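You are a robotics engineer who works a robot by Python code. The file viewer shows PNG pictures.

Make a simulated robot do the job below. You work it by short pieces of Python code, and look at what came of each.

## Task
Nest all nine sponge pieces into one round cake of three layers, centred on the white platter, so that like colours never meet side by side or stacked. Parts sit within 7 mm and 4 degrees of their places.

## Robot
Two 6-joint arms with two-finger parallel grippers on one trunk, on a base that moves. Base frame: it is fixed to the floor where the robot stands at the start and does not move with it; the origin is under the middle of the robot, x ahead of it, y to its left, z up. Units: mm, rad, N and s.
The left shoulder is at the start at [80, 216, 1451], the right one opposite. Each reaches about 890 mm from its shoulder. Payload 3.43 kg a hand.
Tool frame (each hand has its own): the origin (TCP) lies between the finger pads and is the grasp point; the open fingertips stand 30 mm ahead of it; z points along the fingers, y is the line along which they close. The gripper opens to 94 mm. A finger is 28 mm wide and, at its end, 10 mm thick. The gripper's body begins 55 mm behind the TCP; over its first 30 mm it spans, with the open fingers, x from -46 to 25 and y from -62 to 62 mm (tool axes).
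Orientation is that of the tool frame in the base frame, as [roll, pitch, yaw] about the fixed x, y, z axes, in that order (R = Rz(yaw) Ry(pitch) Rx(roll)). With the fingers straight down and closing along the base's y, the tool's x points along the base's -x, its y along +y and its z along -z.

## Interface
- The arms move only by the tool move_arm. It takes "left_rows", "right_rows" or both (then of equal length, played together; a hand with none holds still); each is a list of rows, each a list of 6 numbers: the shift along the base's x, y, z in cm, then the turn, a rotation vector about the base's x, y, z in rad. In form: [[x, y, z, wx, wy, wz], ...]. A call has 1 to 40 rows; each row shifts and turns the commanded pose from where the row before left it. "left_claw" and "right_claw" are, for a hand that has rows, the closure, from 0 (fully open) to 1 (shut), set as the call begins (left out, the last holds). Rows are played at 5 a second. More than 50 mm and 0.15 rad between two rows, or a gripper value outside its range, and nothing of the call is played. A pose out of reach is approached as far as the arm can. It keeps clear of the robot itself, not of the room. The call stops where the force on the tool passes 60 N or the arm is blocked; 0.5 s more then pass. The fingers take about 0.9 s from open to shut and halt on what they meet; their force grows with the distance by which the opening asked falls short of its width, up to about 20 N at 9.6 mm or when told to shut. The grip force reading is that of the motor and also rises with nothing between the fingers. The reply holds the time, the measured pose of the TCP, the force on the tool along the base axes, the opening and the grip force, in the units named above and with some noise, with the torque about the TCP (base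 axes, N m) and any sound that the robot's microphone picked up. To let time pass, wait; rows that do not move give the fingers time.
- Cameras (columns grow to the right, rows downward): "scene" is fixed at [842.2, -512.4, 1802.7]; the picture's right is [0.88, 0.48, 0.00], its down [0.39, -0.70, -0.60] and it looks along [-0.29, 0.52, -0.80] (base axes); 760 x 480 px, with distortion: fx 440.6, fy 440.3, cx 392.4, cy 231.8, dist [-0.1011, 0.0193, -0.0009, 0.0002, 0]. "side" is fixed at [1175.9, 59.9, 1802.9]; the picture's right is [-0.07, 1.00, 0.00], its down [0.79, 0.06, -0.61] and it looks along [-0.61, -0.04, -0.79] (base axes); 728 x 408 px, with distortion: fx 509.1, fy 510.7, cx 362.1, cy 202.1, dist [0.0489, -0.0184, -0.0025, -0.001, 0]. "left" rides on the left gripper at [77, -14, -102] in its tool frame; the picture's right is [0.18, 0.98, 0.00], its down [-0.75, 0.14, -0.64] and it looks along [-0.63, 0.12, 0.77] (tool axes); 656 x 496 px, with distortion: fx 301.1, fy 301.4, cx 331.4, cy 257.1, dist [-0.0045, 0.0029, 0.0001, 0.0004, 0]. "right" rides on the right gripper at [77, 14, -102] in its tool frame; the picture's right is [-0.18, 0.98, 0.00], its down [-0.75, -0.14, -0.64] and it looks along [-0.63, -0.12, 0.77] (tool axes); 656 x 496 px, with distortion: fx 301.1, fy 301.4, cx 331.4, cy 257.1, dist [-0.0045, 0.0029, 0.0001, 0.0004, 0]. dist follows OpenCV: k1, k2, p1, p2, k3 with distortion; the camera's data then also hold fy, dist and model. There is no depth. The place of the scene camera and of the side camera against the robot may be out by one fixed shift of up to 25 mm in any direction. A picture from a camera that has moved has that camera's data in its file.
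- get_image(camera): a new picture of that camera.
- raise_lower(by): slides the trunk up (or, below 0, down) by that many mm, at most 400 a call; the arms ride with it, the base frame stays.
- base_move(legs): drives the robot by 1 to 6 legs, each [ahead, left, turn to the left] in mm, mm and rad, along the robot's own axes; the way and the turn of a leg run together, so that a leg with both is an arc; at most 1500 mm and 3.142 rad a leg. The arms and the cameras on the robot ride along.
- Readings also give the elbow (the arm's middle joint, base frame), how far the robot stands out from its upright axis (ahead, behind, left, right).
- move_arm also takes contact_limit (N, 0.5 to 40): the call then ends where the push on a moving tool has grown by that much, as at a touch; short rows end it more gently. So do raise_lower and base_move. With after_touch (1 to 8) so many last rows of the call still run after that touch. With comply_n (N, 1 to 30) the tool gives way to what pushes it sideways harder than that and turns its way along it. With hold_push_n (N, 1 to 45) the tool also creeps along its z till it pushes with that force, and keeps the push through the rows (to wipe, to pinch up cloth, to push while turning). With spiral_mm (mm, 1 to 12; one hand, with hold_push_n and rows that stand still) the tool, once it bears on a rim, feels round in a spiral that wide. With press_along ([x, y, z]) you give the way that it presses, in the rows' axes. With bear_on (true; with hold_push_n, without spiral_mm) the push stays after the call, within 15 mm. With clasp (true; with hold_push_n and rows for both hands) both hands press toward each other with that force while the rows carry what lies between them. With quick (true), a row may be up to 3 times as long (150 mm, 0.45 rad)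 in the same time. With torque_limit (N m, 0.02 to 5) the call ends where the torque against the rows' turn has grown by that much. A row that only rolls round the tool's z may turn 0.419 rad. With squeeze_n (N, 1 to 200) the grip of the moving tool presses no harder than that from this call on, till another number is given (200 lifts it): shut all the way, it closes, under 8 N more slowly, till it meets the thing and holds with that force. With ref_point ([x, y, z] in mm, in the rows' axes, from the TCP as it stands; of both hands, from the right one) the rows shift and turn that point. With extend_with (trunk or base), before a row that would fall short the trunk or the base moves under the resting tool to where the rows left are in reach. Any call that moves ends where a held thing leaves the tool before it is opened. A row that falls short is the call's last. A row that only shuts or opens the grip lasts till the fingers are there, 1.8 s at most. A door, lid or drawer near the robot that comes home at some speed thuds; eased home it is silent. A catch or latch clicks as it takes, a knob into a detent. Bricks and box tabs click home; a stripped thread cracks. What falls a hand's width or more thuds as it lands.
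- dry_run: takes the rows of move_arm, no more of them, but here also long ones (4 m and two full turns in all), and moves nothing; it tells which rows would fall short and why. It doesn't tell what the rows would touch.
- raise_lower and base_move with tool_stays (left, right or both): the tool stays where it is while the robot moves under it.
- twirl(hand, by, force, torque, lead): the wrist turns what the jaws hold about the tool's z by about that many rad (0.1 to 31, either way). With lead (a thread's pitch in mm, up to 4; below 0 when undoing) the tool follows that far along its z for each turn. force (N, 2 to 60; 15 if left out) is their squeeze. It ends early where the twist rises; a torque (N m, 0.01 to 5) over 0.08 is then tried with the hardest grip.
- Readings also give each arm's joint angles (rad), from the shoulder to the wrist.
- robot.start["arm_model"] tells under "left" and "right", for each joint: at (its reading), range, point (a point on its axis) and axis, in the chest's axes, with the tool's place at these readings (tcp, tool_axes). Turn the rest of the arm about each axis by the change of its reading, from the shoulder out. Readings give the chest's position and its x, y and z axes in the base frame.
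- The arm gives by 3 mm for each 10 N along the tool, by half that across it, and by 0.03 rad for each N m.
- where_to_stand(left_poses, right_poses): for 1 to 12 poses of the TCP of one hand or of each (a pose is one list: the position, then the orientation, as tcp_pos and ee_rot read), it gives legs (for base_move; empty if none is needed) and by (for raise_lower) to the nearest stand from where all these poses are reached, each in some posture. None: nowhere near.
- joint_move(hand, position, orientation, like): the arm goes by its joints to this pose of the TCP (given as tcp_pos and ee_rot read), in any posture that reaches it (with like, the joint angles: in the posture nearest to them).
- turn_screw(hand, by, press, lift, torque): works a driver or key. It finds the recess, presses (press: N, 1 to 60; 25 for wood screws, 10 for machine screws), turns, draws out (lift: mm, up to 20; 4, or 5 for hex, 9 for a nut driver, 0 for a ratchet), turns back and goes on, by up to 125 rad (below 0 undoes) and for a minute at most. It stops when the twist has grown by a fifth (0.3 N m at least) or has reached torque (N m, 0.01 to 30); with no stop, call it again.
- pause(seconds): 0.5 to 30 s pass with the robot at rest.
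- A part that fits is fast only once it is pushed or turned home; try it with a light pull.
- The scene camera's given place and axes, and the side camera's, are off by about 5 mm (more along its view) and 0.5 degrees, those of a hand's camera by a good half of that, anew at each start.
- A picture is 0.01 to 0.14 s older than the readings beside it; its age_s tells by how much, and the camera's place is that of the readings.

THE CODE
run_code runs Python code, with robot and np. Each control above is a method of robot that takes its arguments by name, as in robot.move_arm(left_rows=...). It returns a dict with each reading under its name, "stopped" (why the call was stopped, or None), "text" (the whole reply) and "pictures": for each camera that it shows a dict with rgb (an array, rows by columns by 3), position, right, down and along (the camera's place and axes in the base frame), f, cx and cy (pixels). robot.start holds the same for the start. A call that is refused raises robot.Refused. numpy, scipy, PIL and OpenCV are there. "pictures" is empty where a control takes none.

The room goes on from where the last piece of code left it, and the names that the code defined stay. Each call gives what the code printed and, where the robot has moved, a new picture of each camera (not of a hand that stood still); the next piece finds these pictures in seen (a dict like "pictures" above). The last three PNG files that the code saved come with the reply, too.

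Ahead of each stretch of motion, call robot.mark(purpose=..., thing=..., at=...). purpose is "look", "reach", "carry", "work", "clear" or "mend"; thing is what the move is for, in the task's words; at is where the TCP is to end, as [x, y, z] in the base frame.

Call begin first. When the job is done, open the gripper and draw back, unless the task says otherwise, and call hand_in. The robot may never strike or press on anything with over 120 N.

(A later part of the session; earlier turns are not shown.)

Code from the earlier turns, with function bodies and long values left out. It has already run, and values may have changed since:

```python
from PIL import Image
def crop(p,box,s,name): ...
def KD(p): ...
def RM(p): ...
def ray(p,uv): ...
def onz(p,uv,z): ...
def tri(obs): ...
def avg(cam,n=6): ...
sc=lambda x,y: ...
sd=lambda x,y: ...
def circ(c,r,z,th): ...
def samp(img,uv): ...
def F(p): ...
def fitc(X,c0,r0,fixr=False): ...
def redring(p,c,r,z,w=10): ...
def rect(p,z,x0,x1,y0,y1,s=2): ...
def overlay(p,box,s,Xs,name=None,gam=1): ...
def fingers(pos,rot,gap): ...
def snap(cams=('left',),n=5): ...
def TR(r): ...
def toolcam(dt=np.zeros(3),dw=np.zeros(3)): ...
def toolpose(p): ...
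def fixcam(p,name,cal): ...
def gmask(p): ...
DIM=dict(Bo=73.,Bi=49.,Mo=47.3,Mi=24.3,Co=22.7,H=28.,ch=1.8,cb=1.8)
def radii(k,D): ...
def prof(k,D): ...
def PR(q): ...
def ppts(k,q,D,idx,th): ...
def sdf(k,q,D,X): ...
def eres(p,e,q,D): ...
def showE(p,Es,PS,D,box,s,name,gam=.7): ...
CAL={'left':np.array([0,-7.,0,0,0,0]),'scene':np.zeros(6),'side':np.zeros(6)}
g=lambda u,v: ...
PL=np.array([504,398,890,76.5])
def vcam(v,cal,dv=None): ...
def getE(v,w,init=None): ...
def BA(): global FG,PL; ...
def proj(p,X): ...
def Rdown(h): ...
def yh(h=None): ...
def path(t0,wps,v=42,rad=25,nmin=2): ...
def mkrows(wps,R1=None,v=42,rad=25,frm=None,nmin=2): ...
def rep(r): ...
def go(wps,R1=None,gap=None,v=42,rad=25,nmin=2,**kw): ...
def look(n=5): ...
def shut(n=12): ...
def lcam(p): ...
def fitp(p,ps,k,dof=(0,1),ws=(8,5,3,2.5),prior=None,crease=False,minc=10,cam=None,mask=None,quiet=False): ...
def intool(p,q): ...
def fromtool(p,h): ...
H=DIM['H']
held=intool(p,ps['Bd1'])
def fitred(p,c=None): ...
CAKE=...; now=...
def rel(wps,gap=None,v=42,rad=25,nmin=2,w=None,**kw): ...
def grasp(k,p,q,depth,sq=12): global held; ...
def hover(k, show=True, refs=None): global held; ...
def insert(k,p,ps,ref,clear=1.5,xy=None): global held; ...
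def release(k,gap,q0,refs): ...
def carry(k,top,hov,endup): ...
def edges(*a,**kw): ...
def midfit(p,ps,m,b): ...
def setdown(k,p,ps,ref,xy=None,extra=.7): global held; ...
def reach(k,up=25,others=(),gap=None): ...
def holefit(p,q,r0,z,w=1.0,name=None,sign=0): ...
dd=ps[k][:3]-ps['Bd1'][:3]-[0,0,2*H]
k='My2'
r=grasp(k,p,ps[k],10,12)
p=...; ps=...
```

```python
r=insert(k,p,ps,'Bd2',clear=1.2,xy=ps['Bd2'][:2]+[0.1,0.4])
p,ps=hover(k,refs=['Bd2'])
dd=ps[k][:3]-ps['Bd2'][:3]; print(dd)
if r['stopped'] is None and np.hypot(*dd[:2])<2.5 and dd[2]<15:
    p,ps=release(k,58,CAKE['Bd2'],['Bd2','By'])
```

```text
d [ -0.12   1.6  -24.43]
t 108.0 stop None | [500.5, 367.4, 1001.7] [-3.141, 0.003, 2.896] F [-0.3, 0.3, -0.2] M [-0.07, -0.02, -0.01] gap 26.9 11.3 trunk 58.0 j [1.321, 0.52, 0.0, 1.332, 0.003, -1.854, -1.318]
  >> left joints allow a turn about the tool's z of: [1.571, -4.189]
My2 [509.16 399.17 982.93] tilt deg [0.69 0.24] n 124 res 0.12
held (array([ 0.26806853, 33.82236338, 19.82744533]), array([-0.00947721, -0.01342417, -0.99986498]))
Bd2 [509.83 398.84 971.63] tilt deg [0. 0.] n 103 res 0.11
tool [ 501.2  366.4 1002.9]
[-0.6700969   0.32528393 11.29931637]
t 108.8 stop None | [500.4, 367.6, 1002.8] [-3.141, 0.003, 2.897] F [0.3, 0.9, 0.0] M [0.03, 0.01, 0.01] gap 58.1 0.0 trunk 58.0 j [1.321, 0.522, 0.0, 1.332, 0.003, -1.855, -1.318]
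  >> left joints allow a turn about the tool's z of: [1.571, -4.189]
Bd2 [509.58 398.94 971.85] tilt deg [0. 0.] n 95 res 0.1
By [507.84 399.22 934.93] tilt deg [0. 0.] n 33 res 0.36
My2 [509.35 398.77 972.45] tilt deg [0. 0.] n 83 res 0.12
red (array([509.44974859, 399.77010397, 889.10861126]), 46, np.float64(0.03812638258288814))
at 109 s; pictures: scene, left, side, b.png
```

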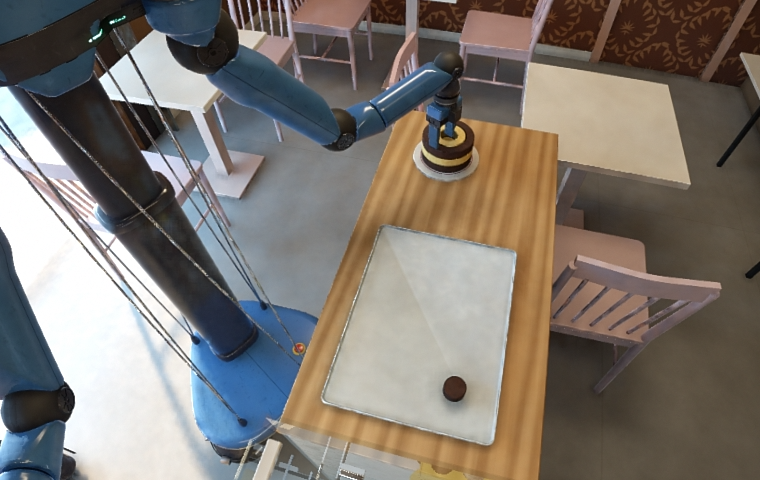

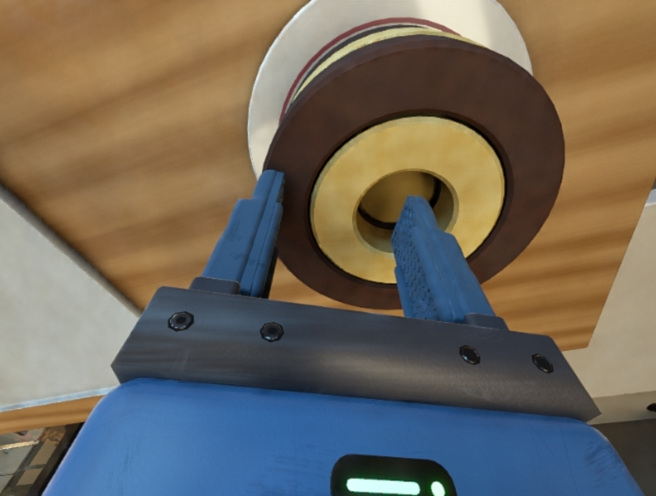

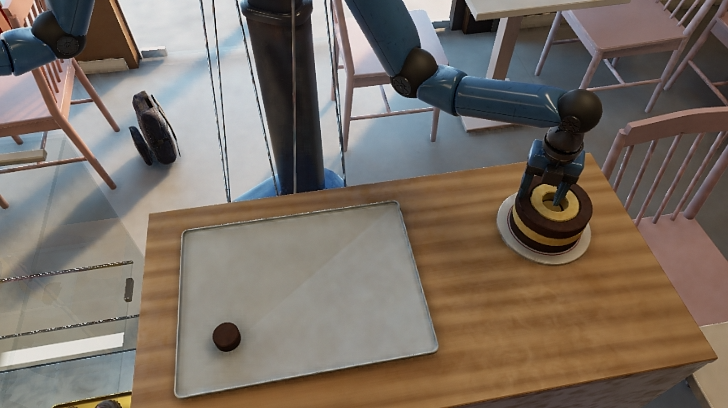

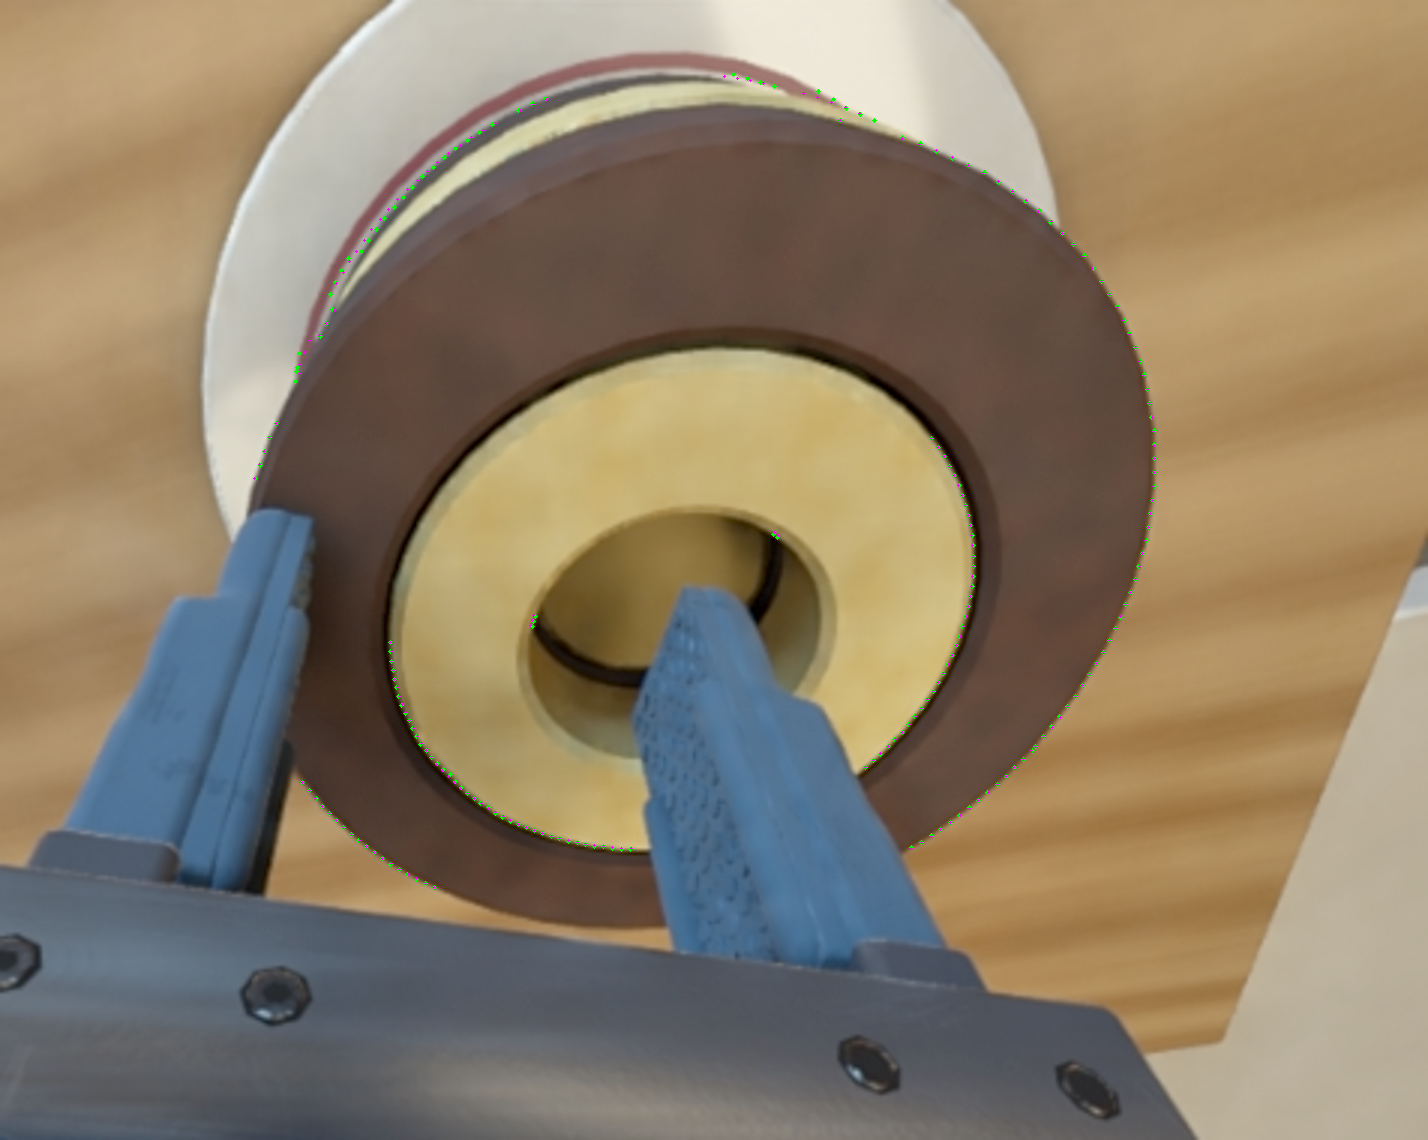

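```python
CAKE['My2']=CAKE['Bd2']+np.r_[0.1,0,0,0,0]
k='Cd2'; p,ps=reach(k,18)
r=grasp(k,p,ps[k],9,10)
if 44<r['left_finger_gap']<49:
    carry(k,CAKE['My2'][:3],H+5,11)
    p,ps=hover(k,refs=['Bd2','My2'])
    c=holefit(p,ps['Bd2'],27,ps['Bd2'][2]); print(c,fromtool(p,held))
```

```text
every row is in reach
t 113.3 stop None | [821.6, -233.5, 950.8] [-3.139, 0.001, 2.897] F [0.0, 0.2, -0.1] M [-0.01, 0.02, -0.02] gap 58.1 0.0 trunk 58.0 j [0.016, 0.744, 0.0, 0.78, 0.002, -1.522, -0.012]
  >> left joints allow a turn about the tool's z of: [2.967, -2.967]
Cd2 [ 819.8  -231.26  912.41] tilt deg [0. 0.] n 120 res 0.1
[ 821.90335446 -233.08691748  953.74323363] (array([ 2.55784124,  1.28966546, 41.32290053]), array([-1.91091675e-03, -5.53255342e-04, -9.99998021e-01]))
d [ -2.1   1.8 -20.3]
t 114.5 stop None | [816.9, -230.6, 929.5] [-3.139, 0.003, 2.897] F [-0.4, -0.4, -0.3] M [0.0, 0.01, 0.02] gap 58.1 0.0 trunk 58.0 j [0.019, 0.744, 0.0, 0.714, 0.002, -1.454, -0.016]
  >> left joints allow a turn about the tool's z of: [2.967, -2.967]
t 115.9 stop None | [818.4, -231.0, 931.8] [-3.141, 0.001, 2.897] F [-0.1, 0.2, 0.8] M [0.0, 0.0, -0.04] gap 46.3 9.6 trunk 58.0 j [0.017, 0.749, 0.0, 0.705, 0.002, -1.452, -0.014]
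  >> left joints allow a turn about the tool's z of: [2.967, -2.967]
Cd2 [ 819.83 -231.58  911.81] tilt deg [-0.18  0.11] n 79 res 0.09
held (array([-0.92590032,  0.16569802, 20.82140813]), array([-0.00269709,  0.0032919 , -0.99999094]))
every row is in reach
t 120.8 stop None | [507.6, 399.7, 1022.0] [-3.139, 0.001, 2.897] F [0.9, 0.1, -0.8] M [0.02, 0.0, 0.0] gap 46.3 9.4 trunk 58.0 j [1.339, 0.634, 0.0, 1.203, 0.003, -1.836, -1.335]
  >> left joints allow a turn about the tool's z of: [1.571, -4.189]
Cd2 [ 511.11  400.36 1007.01] tilt deg [-0.3  11.24] n 74 res 0.34
held (array([-1.5822751 ,  1.61566158, 16.89003892]), array([-0.19043784,  0.05128497, -0.98035875]))
Bd2 [510.48 397.97 972.1 ] tilt deg [0. 0.] n 141 res 0.1
My2 no edges
tool [ 509.1  399.2 1023.9]
(array([510.7961251, 398.0026387]), np.float64(0.08111684505171013), 16) (array([511.17805867, 397.89603328,  27.28719195]), np.float64(0.06783309948040639), 16)
[510.7961251 398.0026387] [ 5.10134865e+02  3.99101159e+02  1.00308057e+03 -4.25587974e-03
  1.04949258e-03]
at 121 s; pictures: scene, left, side, a.png, b.png
```

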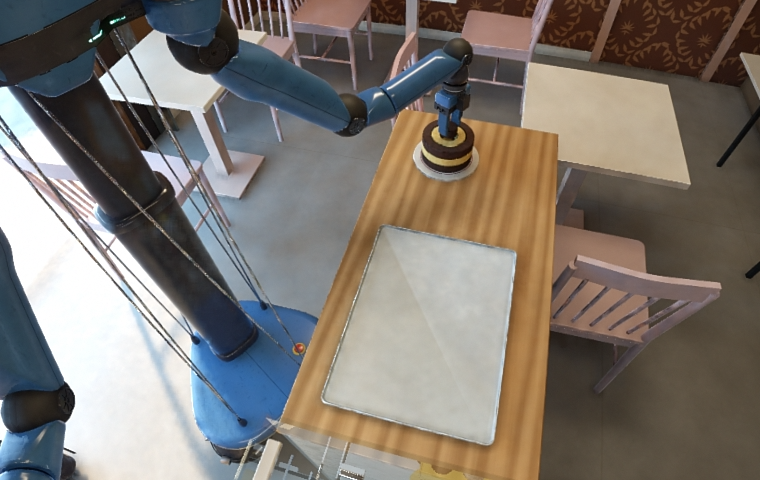

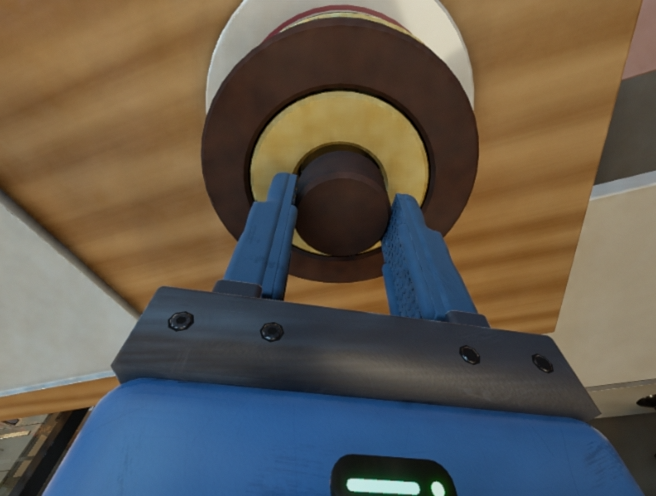

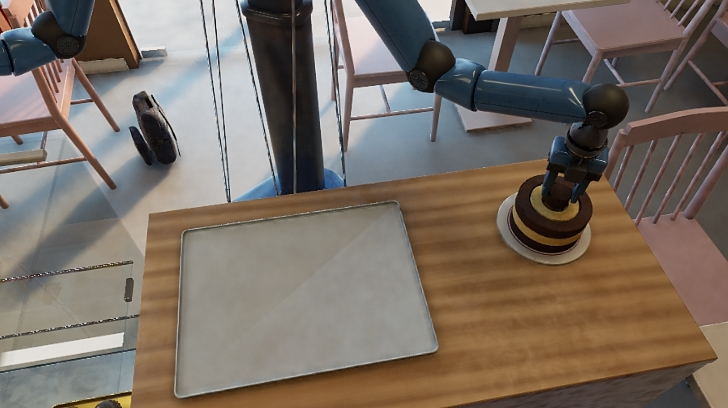

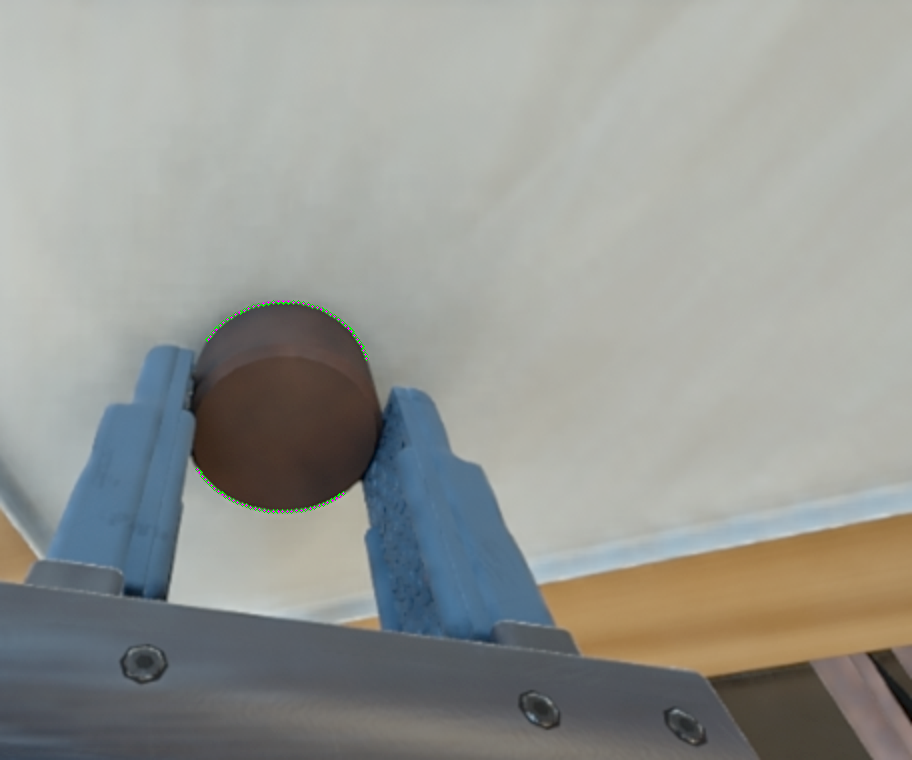

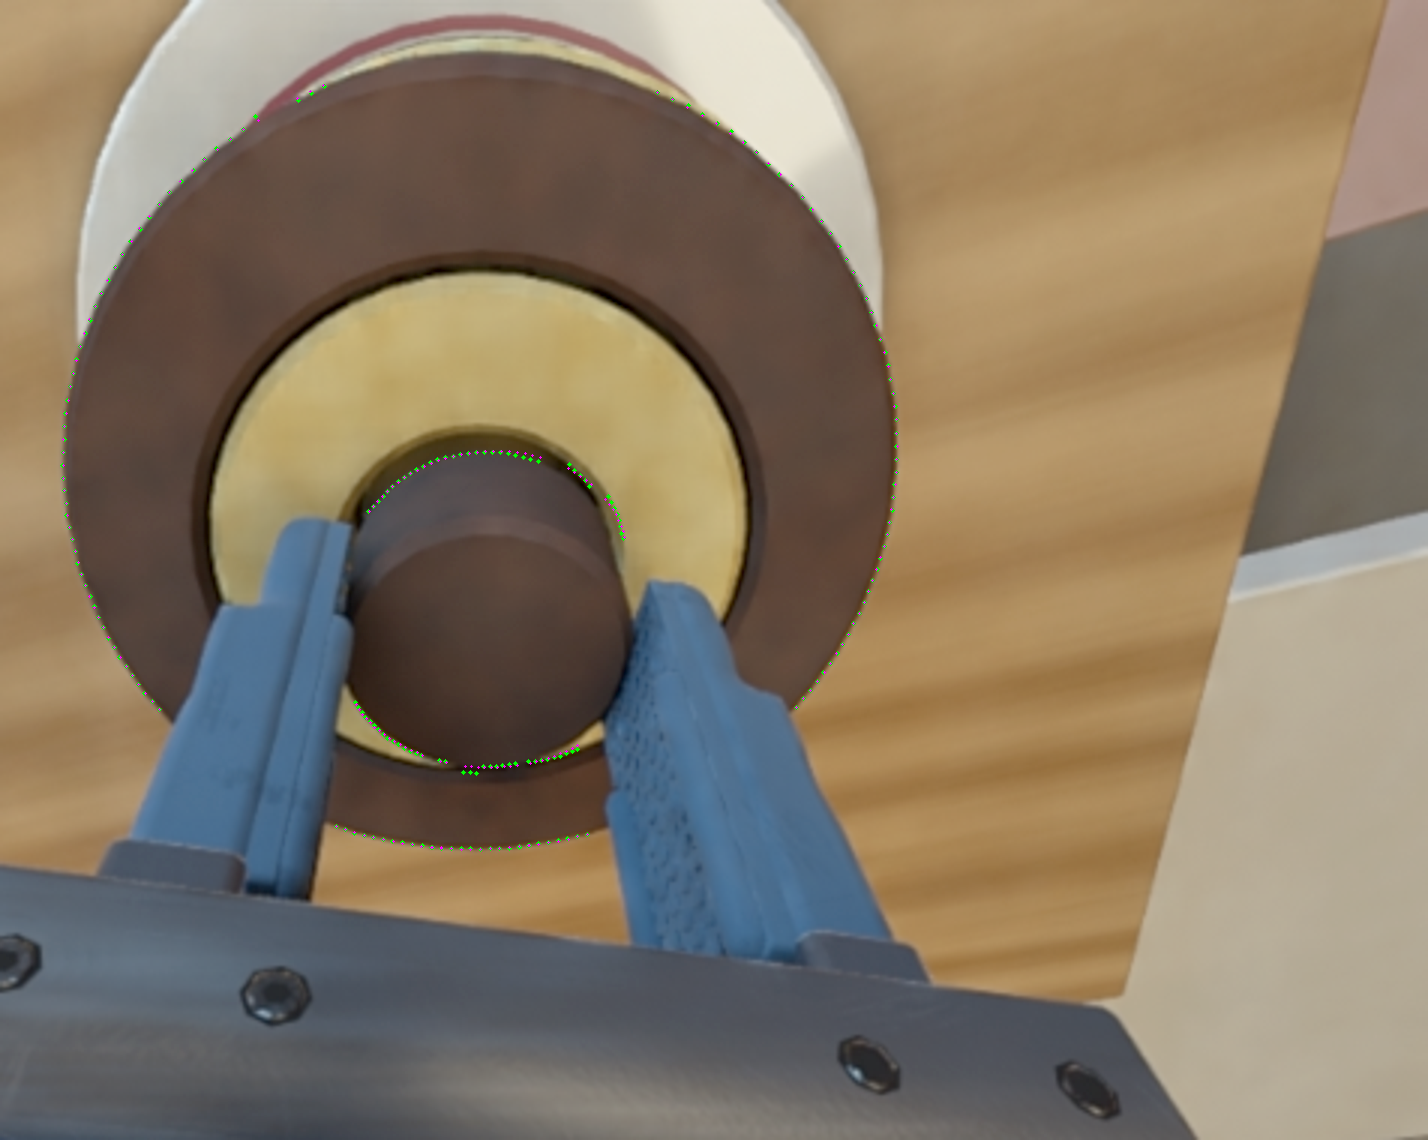

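```python
ps[k]=fromtool(p,held); ps['My2']=np.r_[510.7,398.0,ps['Bd2'][2],0,0]; h0=held
r=insert(k,p,ps,'My2',clear=1.3)
p=look(); ps={kk:v.copy() for kk,v in CAKE.items()}; ps[k]=fromtool(p,h0); fitp(p,ps,'Bd2',(0,1,2),ws=(5,3,2.5))
dd=ps[k][:3]-ps['Bd2'][:3]; print(dd); crop(p,(180,0,656,380),2,'a.png')
if r['stopped'] is None and np.hypot(*dd[:2])<2.5 and dd[2]<14:
    p,ps=release(k,94,CAKE['My2'],['Bd2','My2'])
```

```text
d [  0.58  -1.02 -20.5 ]
t 122.7 stop None | [509.1, 400.6, 1001.8] [-3.139, 0.001, 2.897] F [0.8, -0.1, -0.1] M [-0.01, 0.0, -0.01] gap 46.3 10.4 trunk 58.0 j [1.337, 0.627, 0.0, 1.148, 0.003, -1.777, -1.332]
  >> left joints allow a turn about the tool's z of: [1.571, -4.189]
Bd2 [509.71 398.87 971.76] tilt deg [0. 0.] n 117 res 0.1
[ 1.02546557  0.8555064  10.3478227 ]
t 123.7 stop None | [509.5, 400.3, 1001.9] [-3.139, 0.001, 2.897] F [-0.2, 0.1, 0.4] M [0.03, 0.01, -0.02] gap 93.7 0.2 trunk 58.0 j [1.335, 0.627, 0.0, 1.148, 0.002, -1.777, -1.332]
  >> left joints allow a turn about the tool's z of: [1.571, -4.189]
Bd2 [509.78 398.86 971.64] tilt deg [0. 0.] n 118 res 0.1
My2 [510.31 398.93 971.63] tilt deg [0. 0.] n 24 res 0.09
Cd2 no edges
red (array([509.71293724, 399.9290506 , 892.22124751]), 24, np.float64(0.04184355746556889))
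at 124 s; pictures: scene, left, side, a.png, b.png
```

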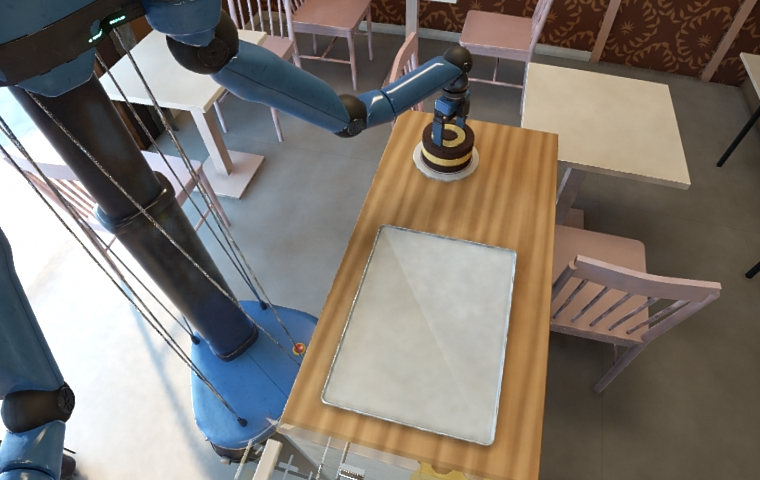

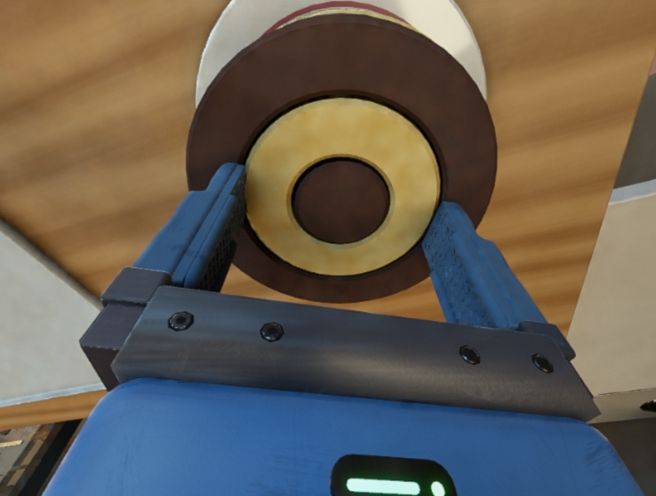

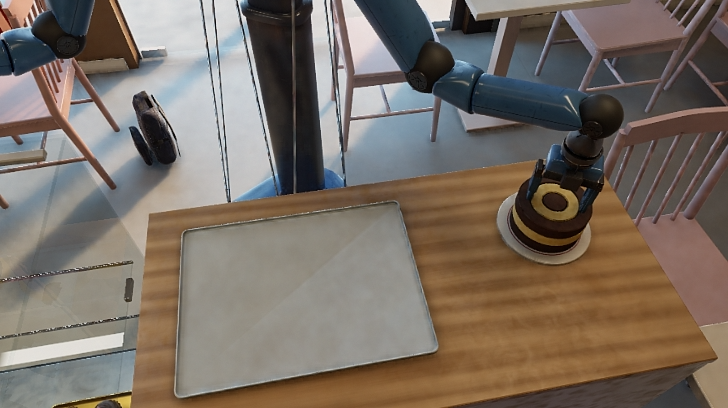

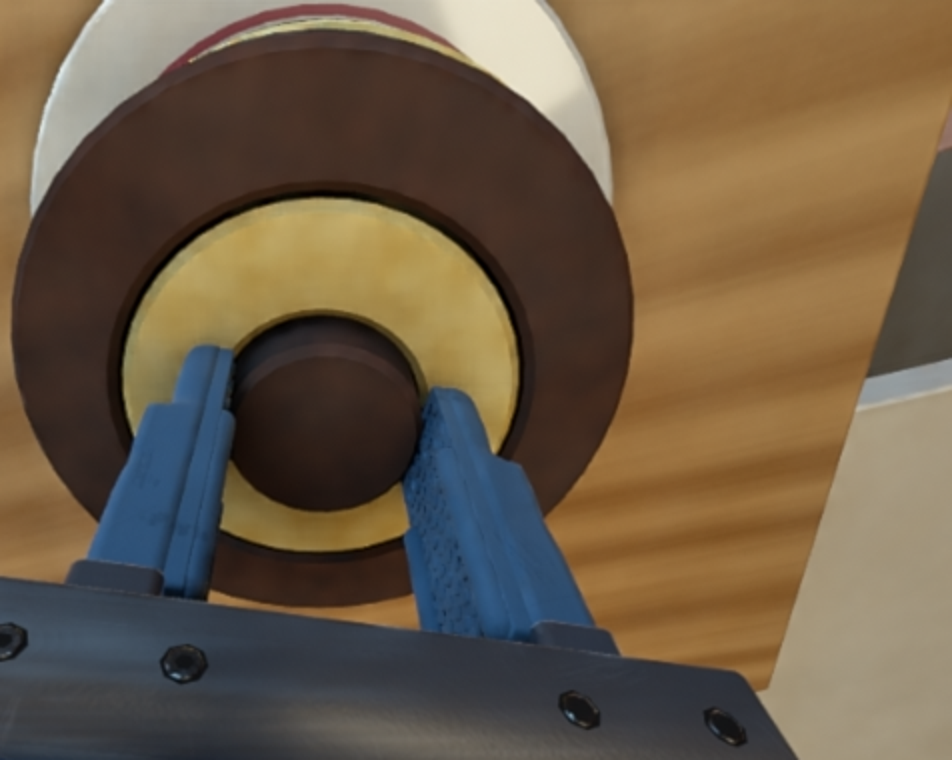

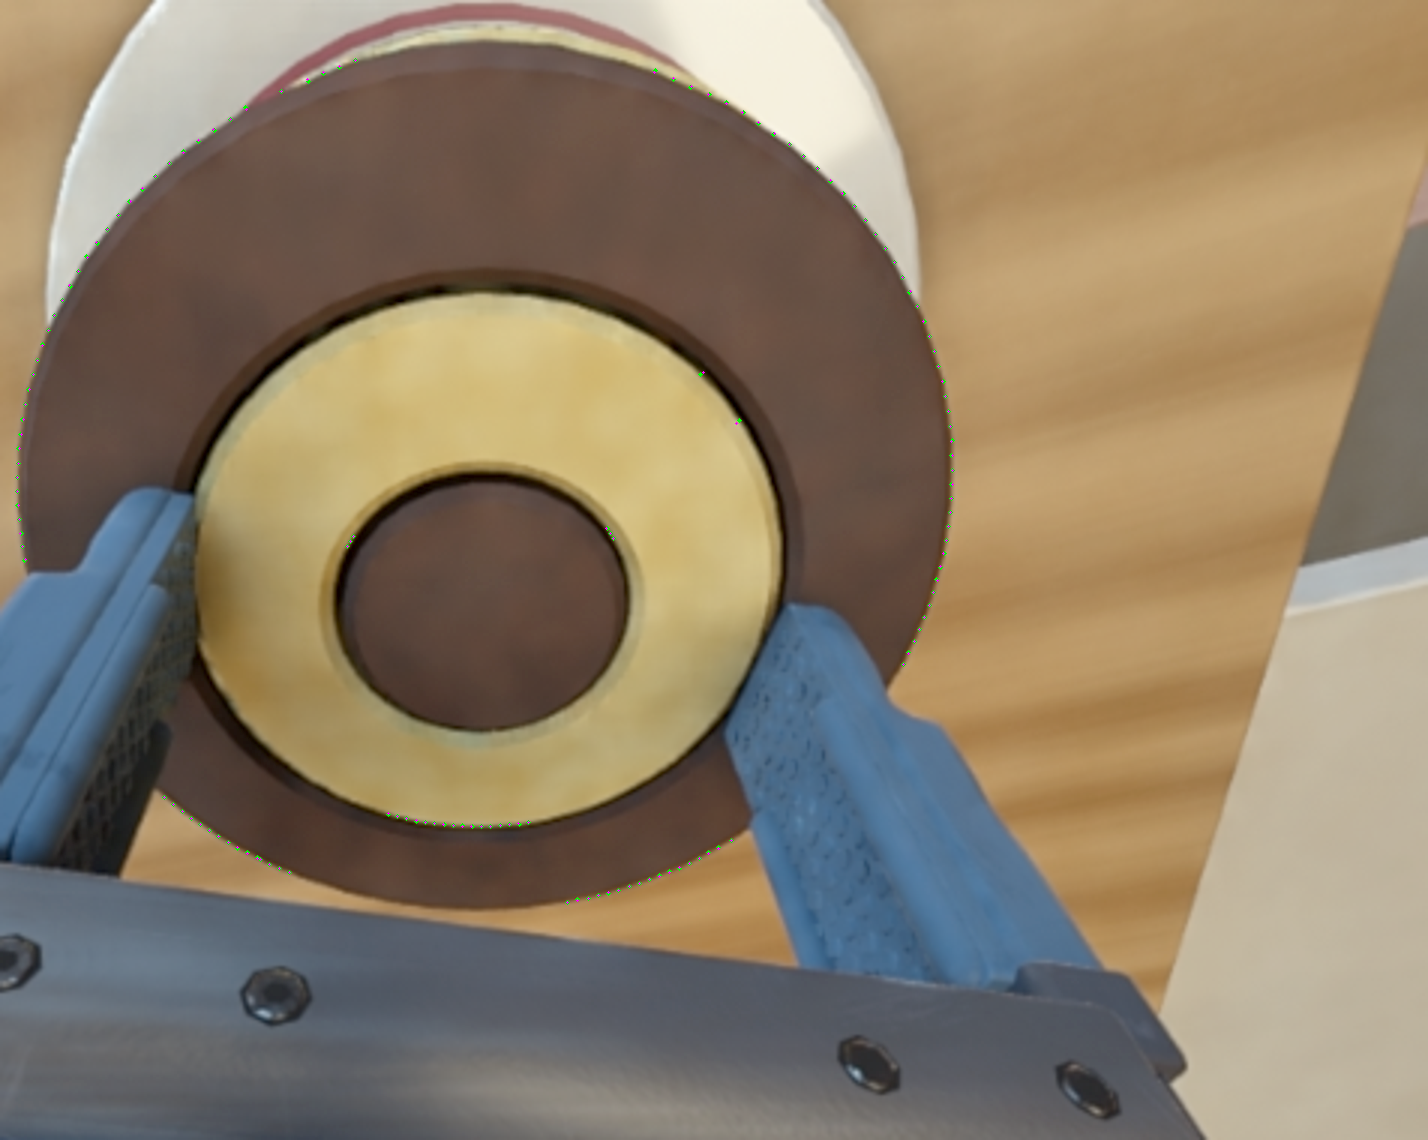

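```python
t,R=now(); end=[665,185,1030]
robot.mark(purpose="clear",thing="cake",at=end)
rows=mkrows([t+[0,0,45],end],rad=22); dr=robot.dry_run(left_rows=rows)['text']; print(dr); assert 'every row' in dr
rep(robot.move_arm(left_rows=rows))
A9,_=snap(('side','scene'),6); ims=[]
th=np.linspace(0,2*np.pi,70)
for nm,box in(('side',(485,165,605,275)),('scene',(387,95,507,205))):
    pp=fixcam(A9[nm],nm,CAL)
    Xs=[circ(CAKE['Bd2'],DIM['Bo'],CAKE['Bd2'][2]-2,th),circ(CAKE['Bd2'],DIM['Mo'],CAKE['Bd2'][2]-2,th),circ(PL,99,PL[2],th)]
    ims.append(overlay(pp,box,6,Xs,gam=.8))
Image.fromarray(np.hstack(ims)).save('a.png')
```

```text
every row is in reach
t 126.4 stop None | [665.6, 184.6, 1029.9] [-3.141, 0.001, 2.897] F [0.0, 0.2, -0.6] M [0.03, 0.02, -0.01] gap 93.7 0.1 trunk 58.0 j [0.843, 0.466, 0.0, 1.511, 0.002, -1.979, -0.84]
  >> left joints allow a turn about the tool's z of: [2.094, -3.84]
at 126 s; pictures: scene, left, side, a.png
```

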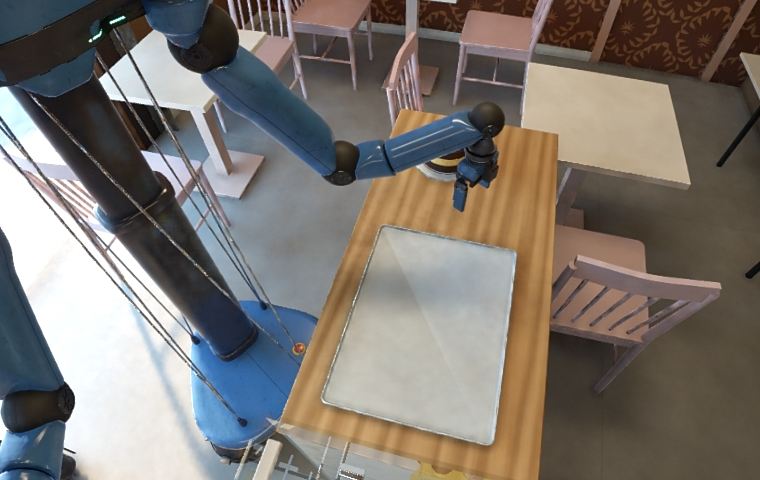

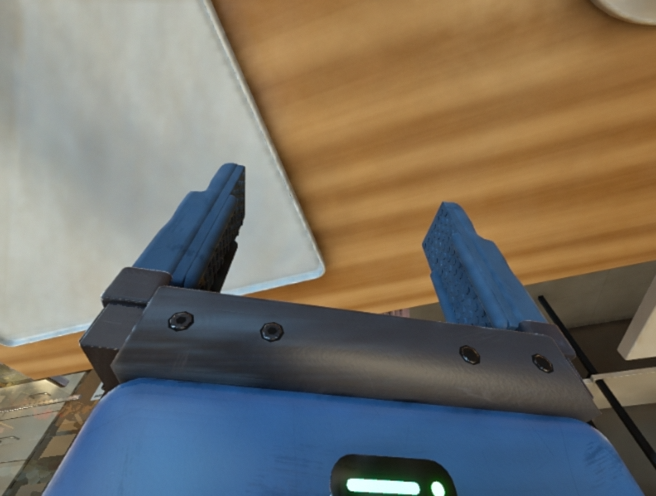

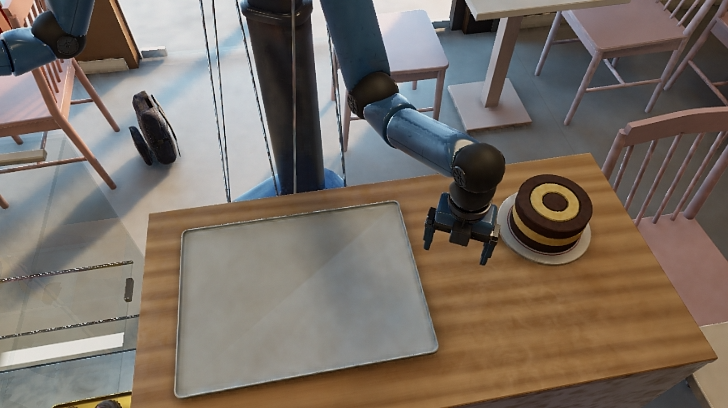

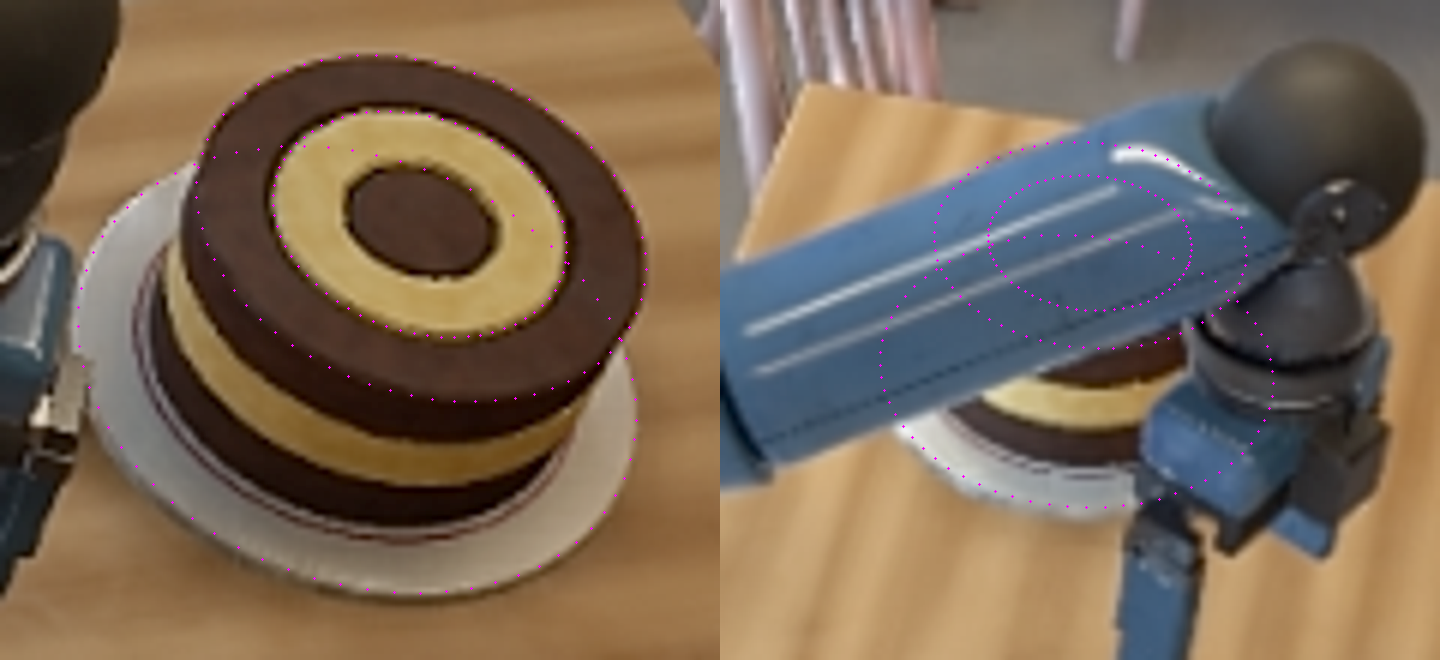

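Request:
hand_in()

```text
Handed in.
```

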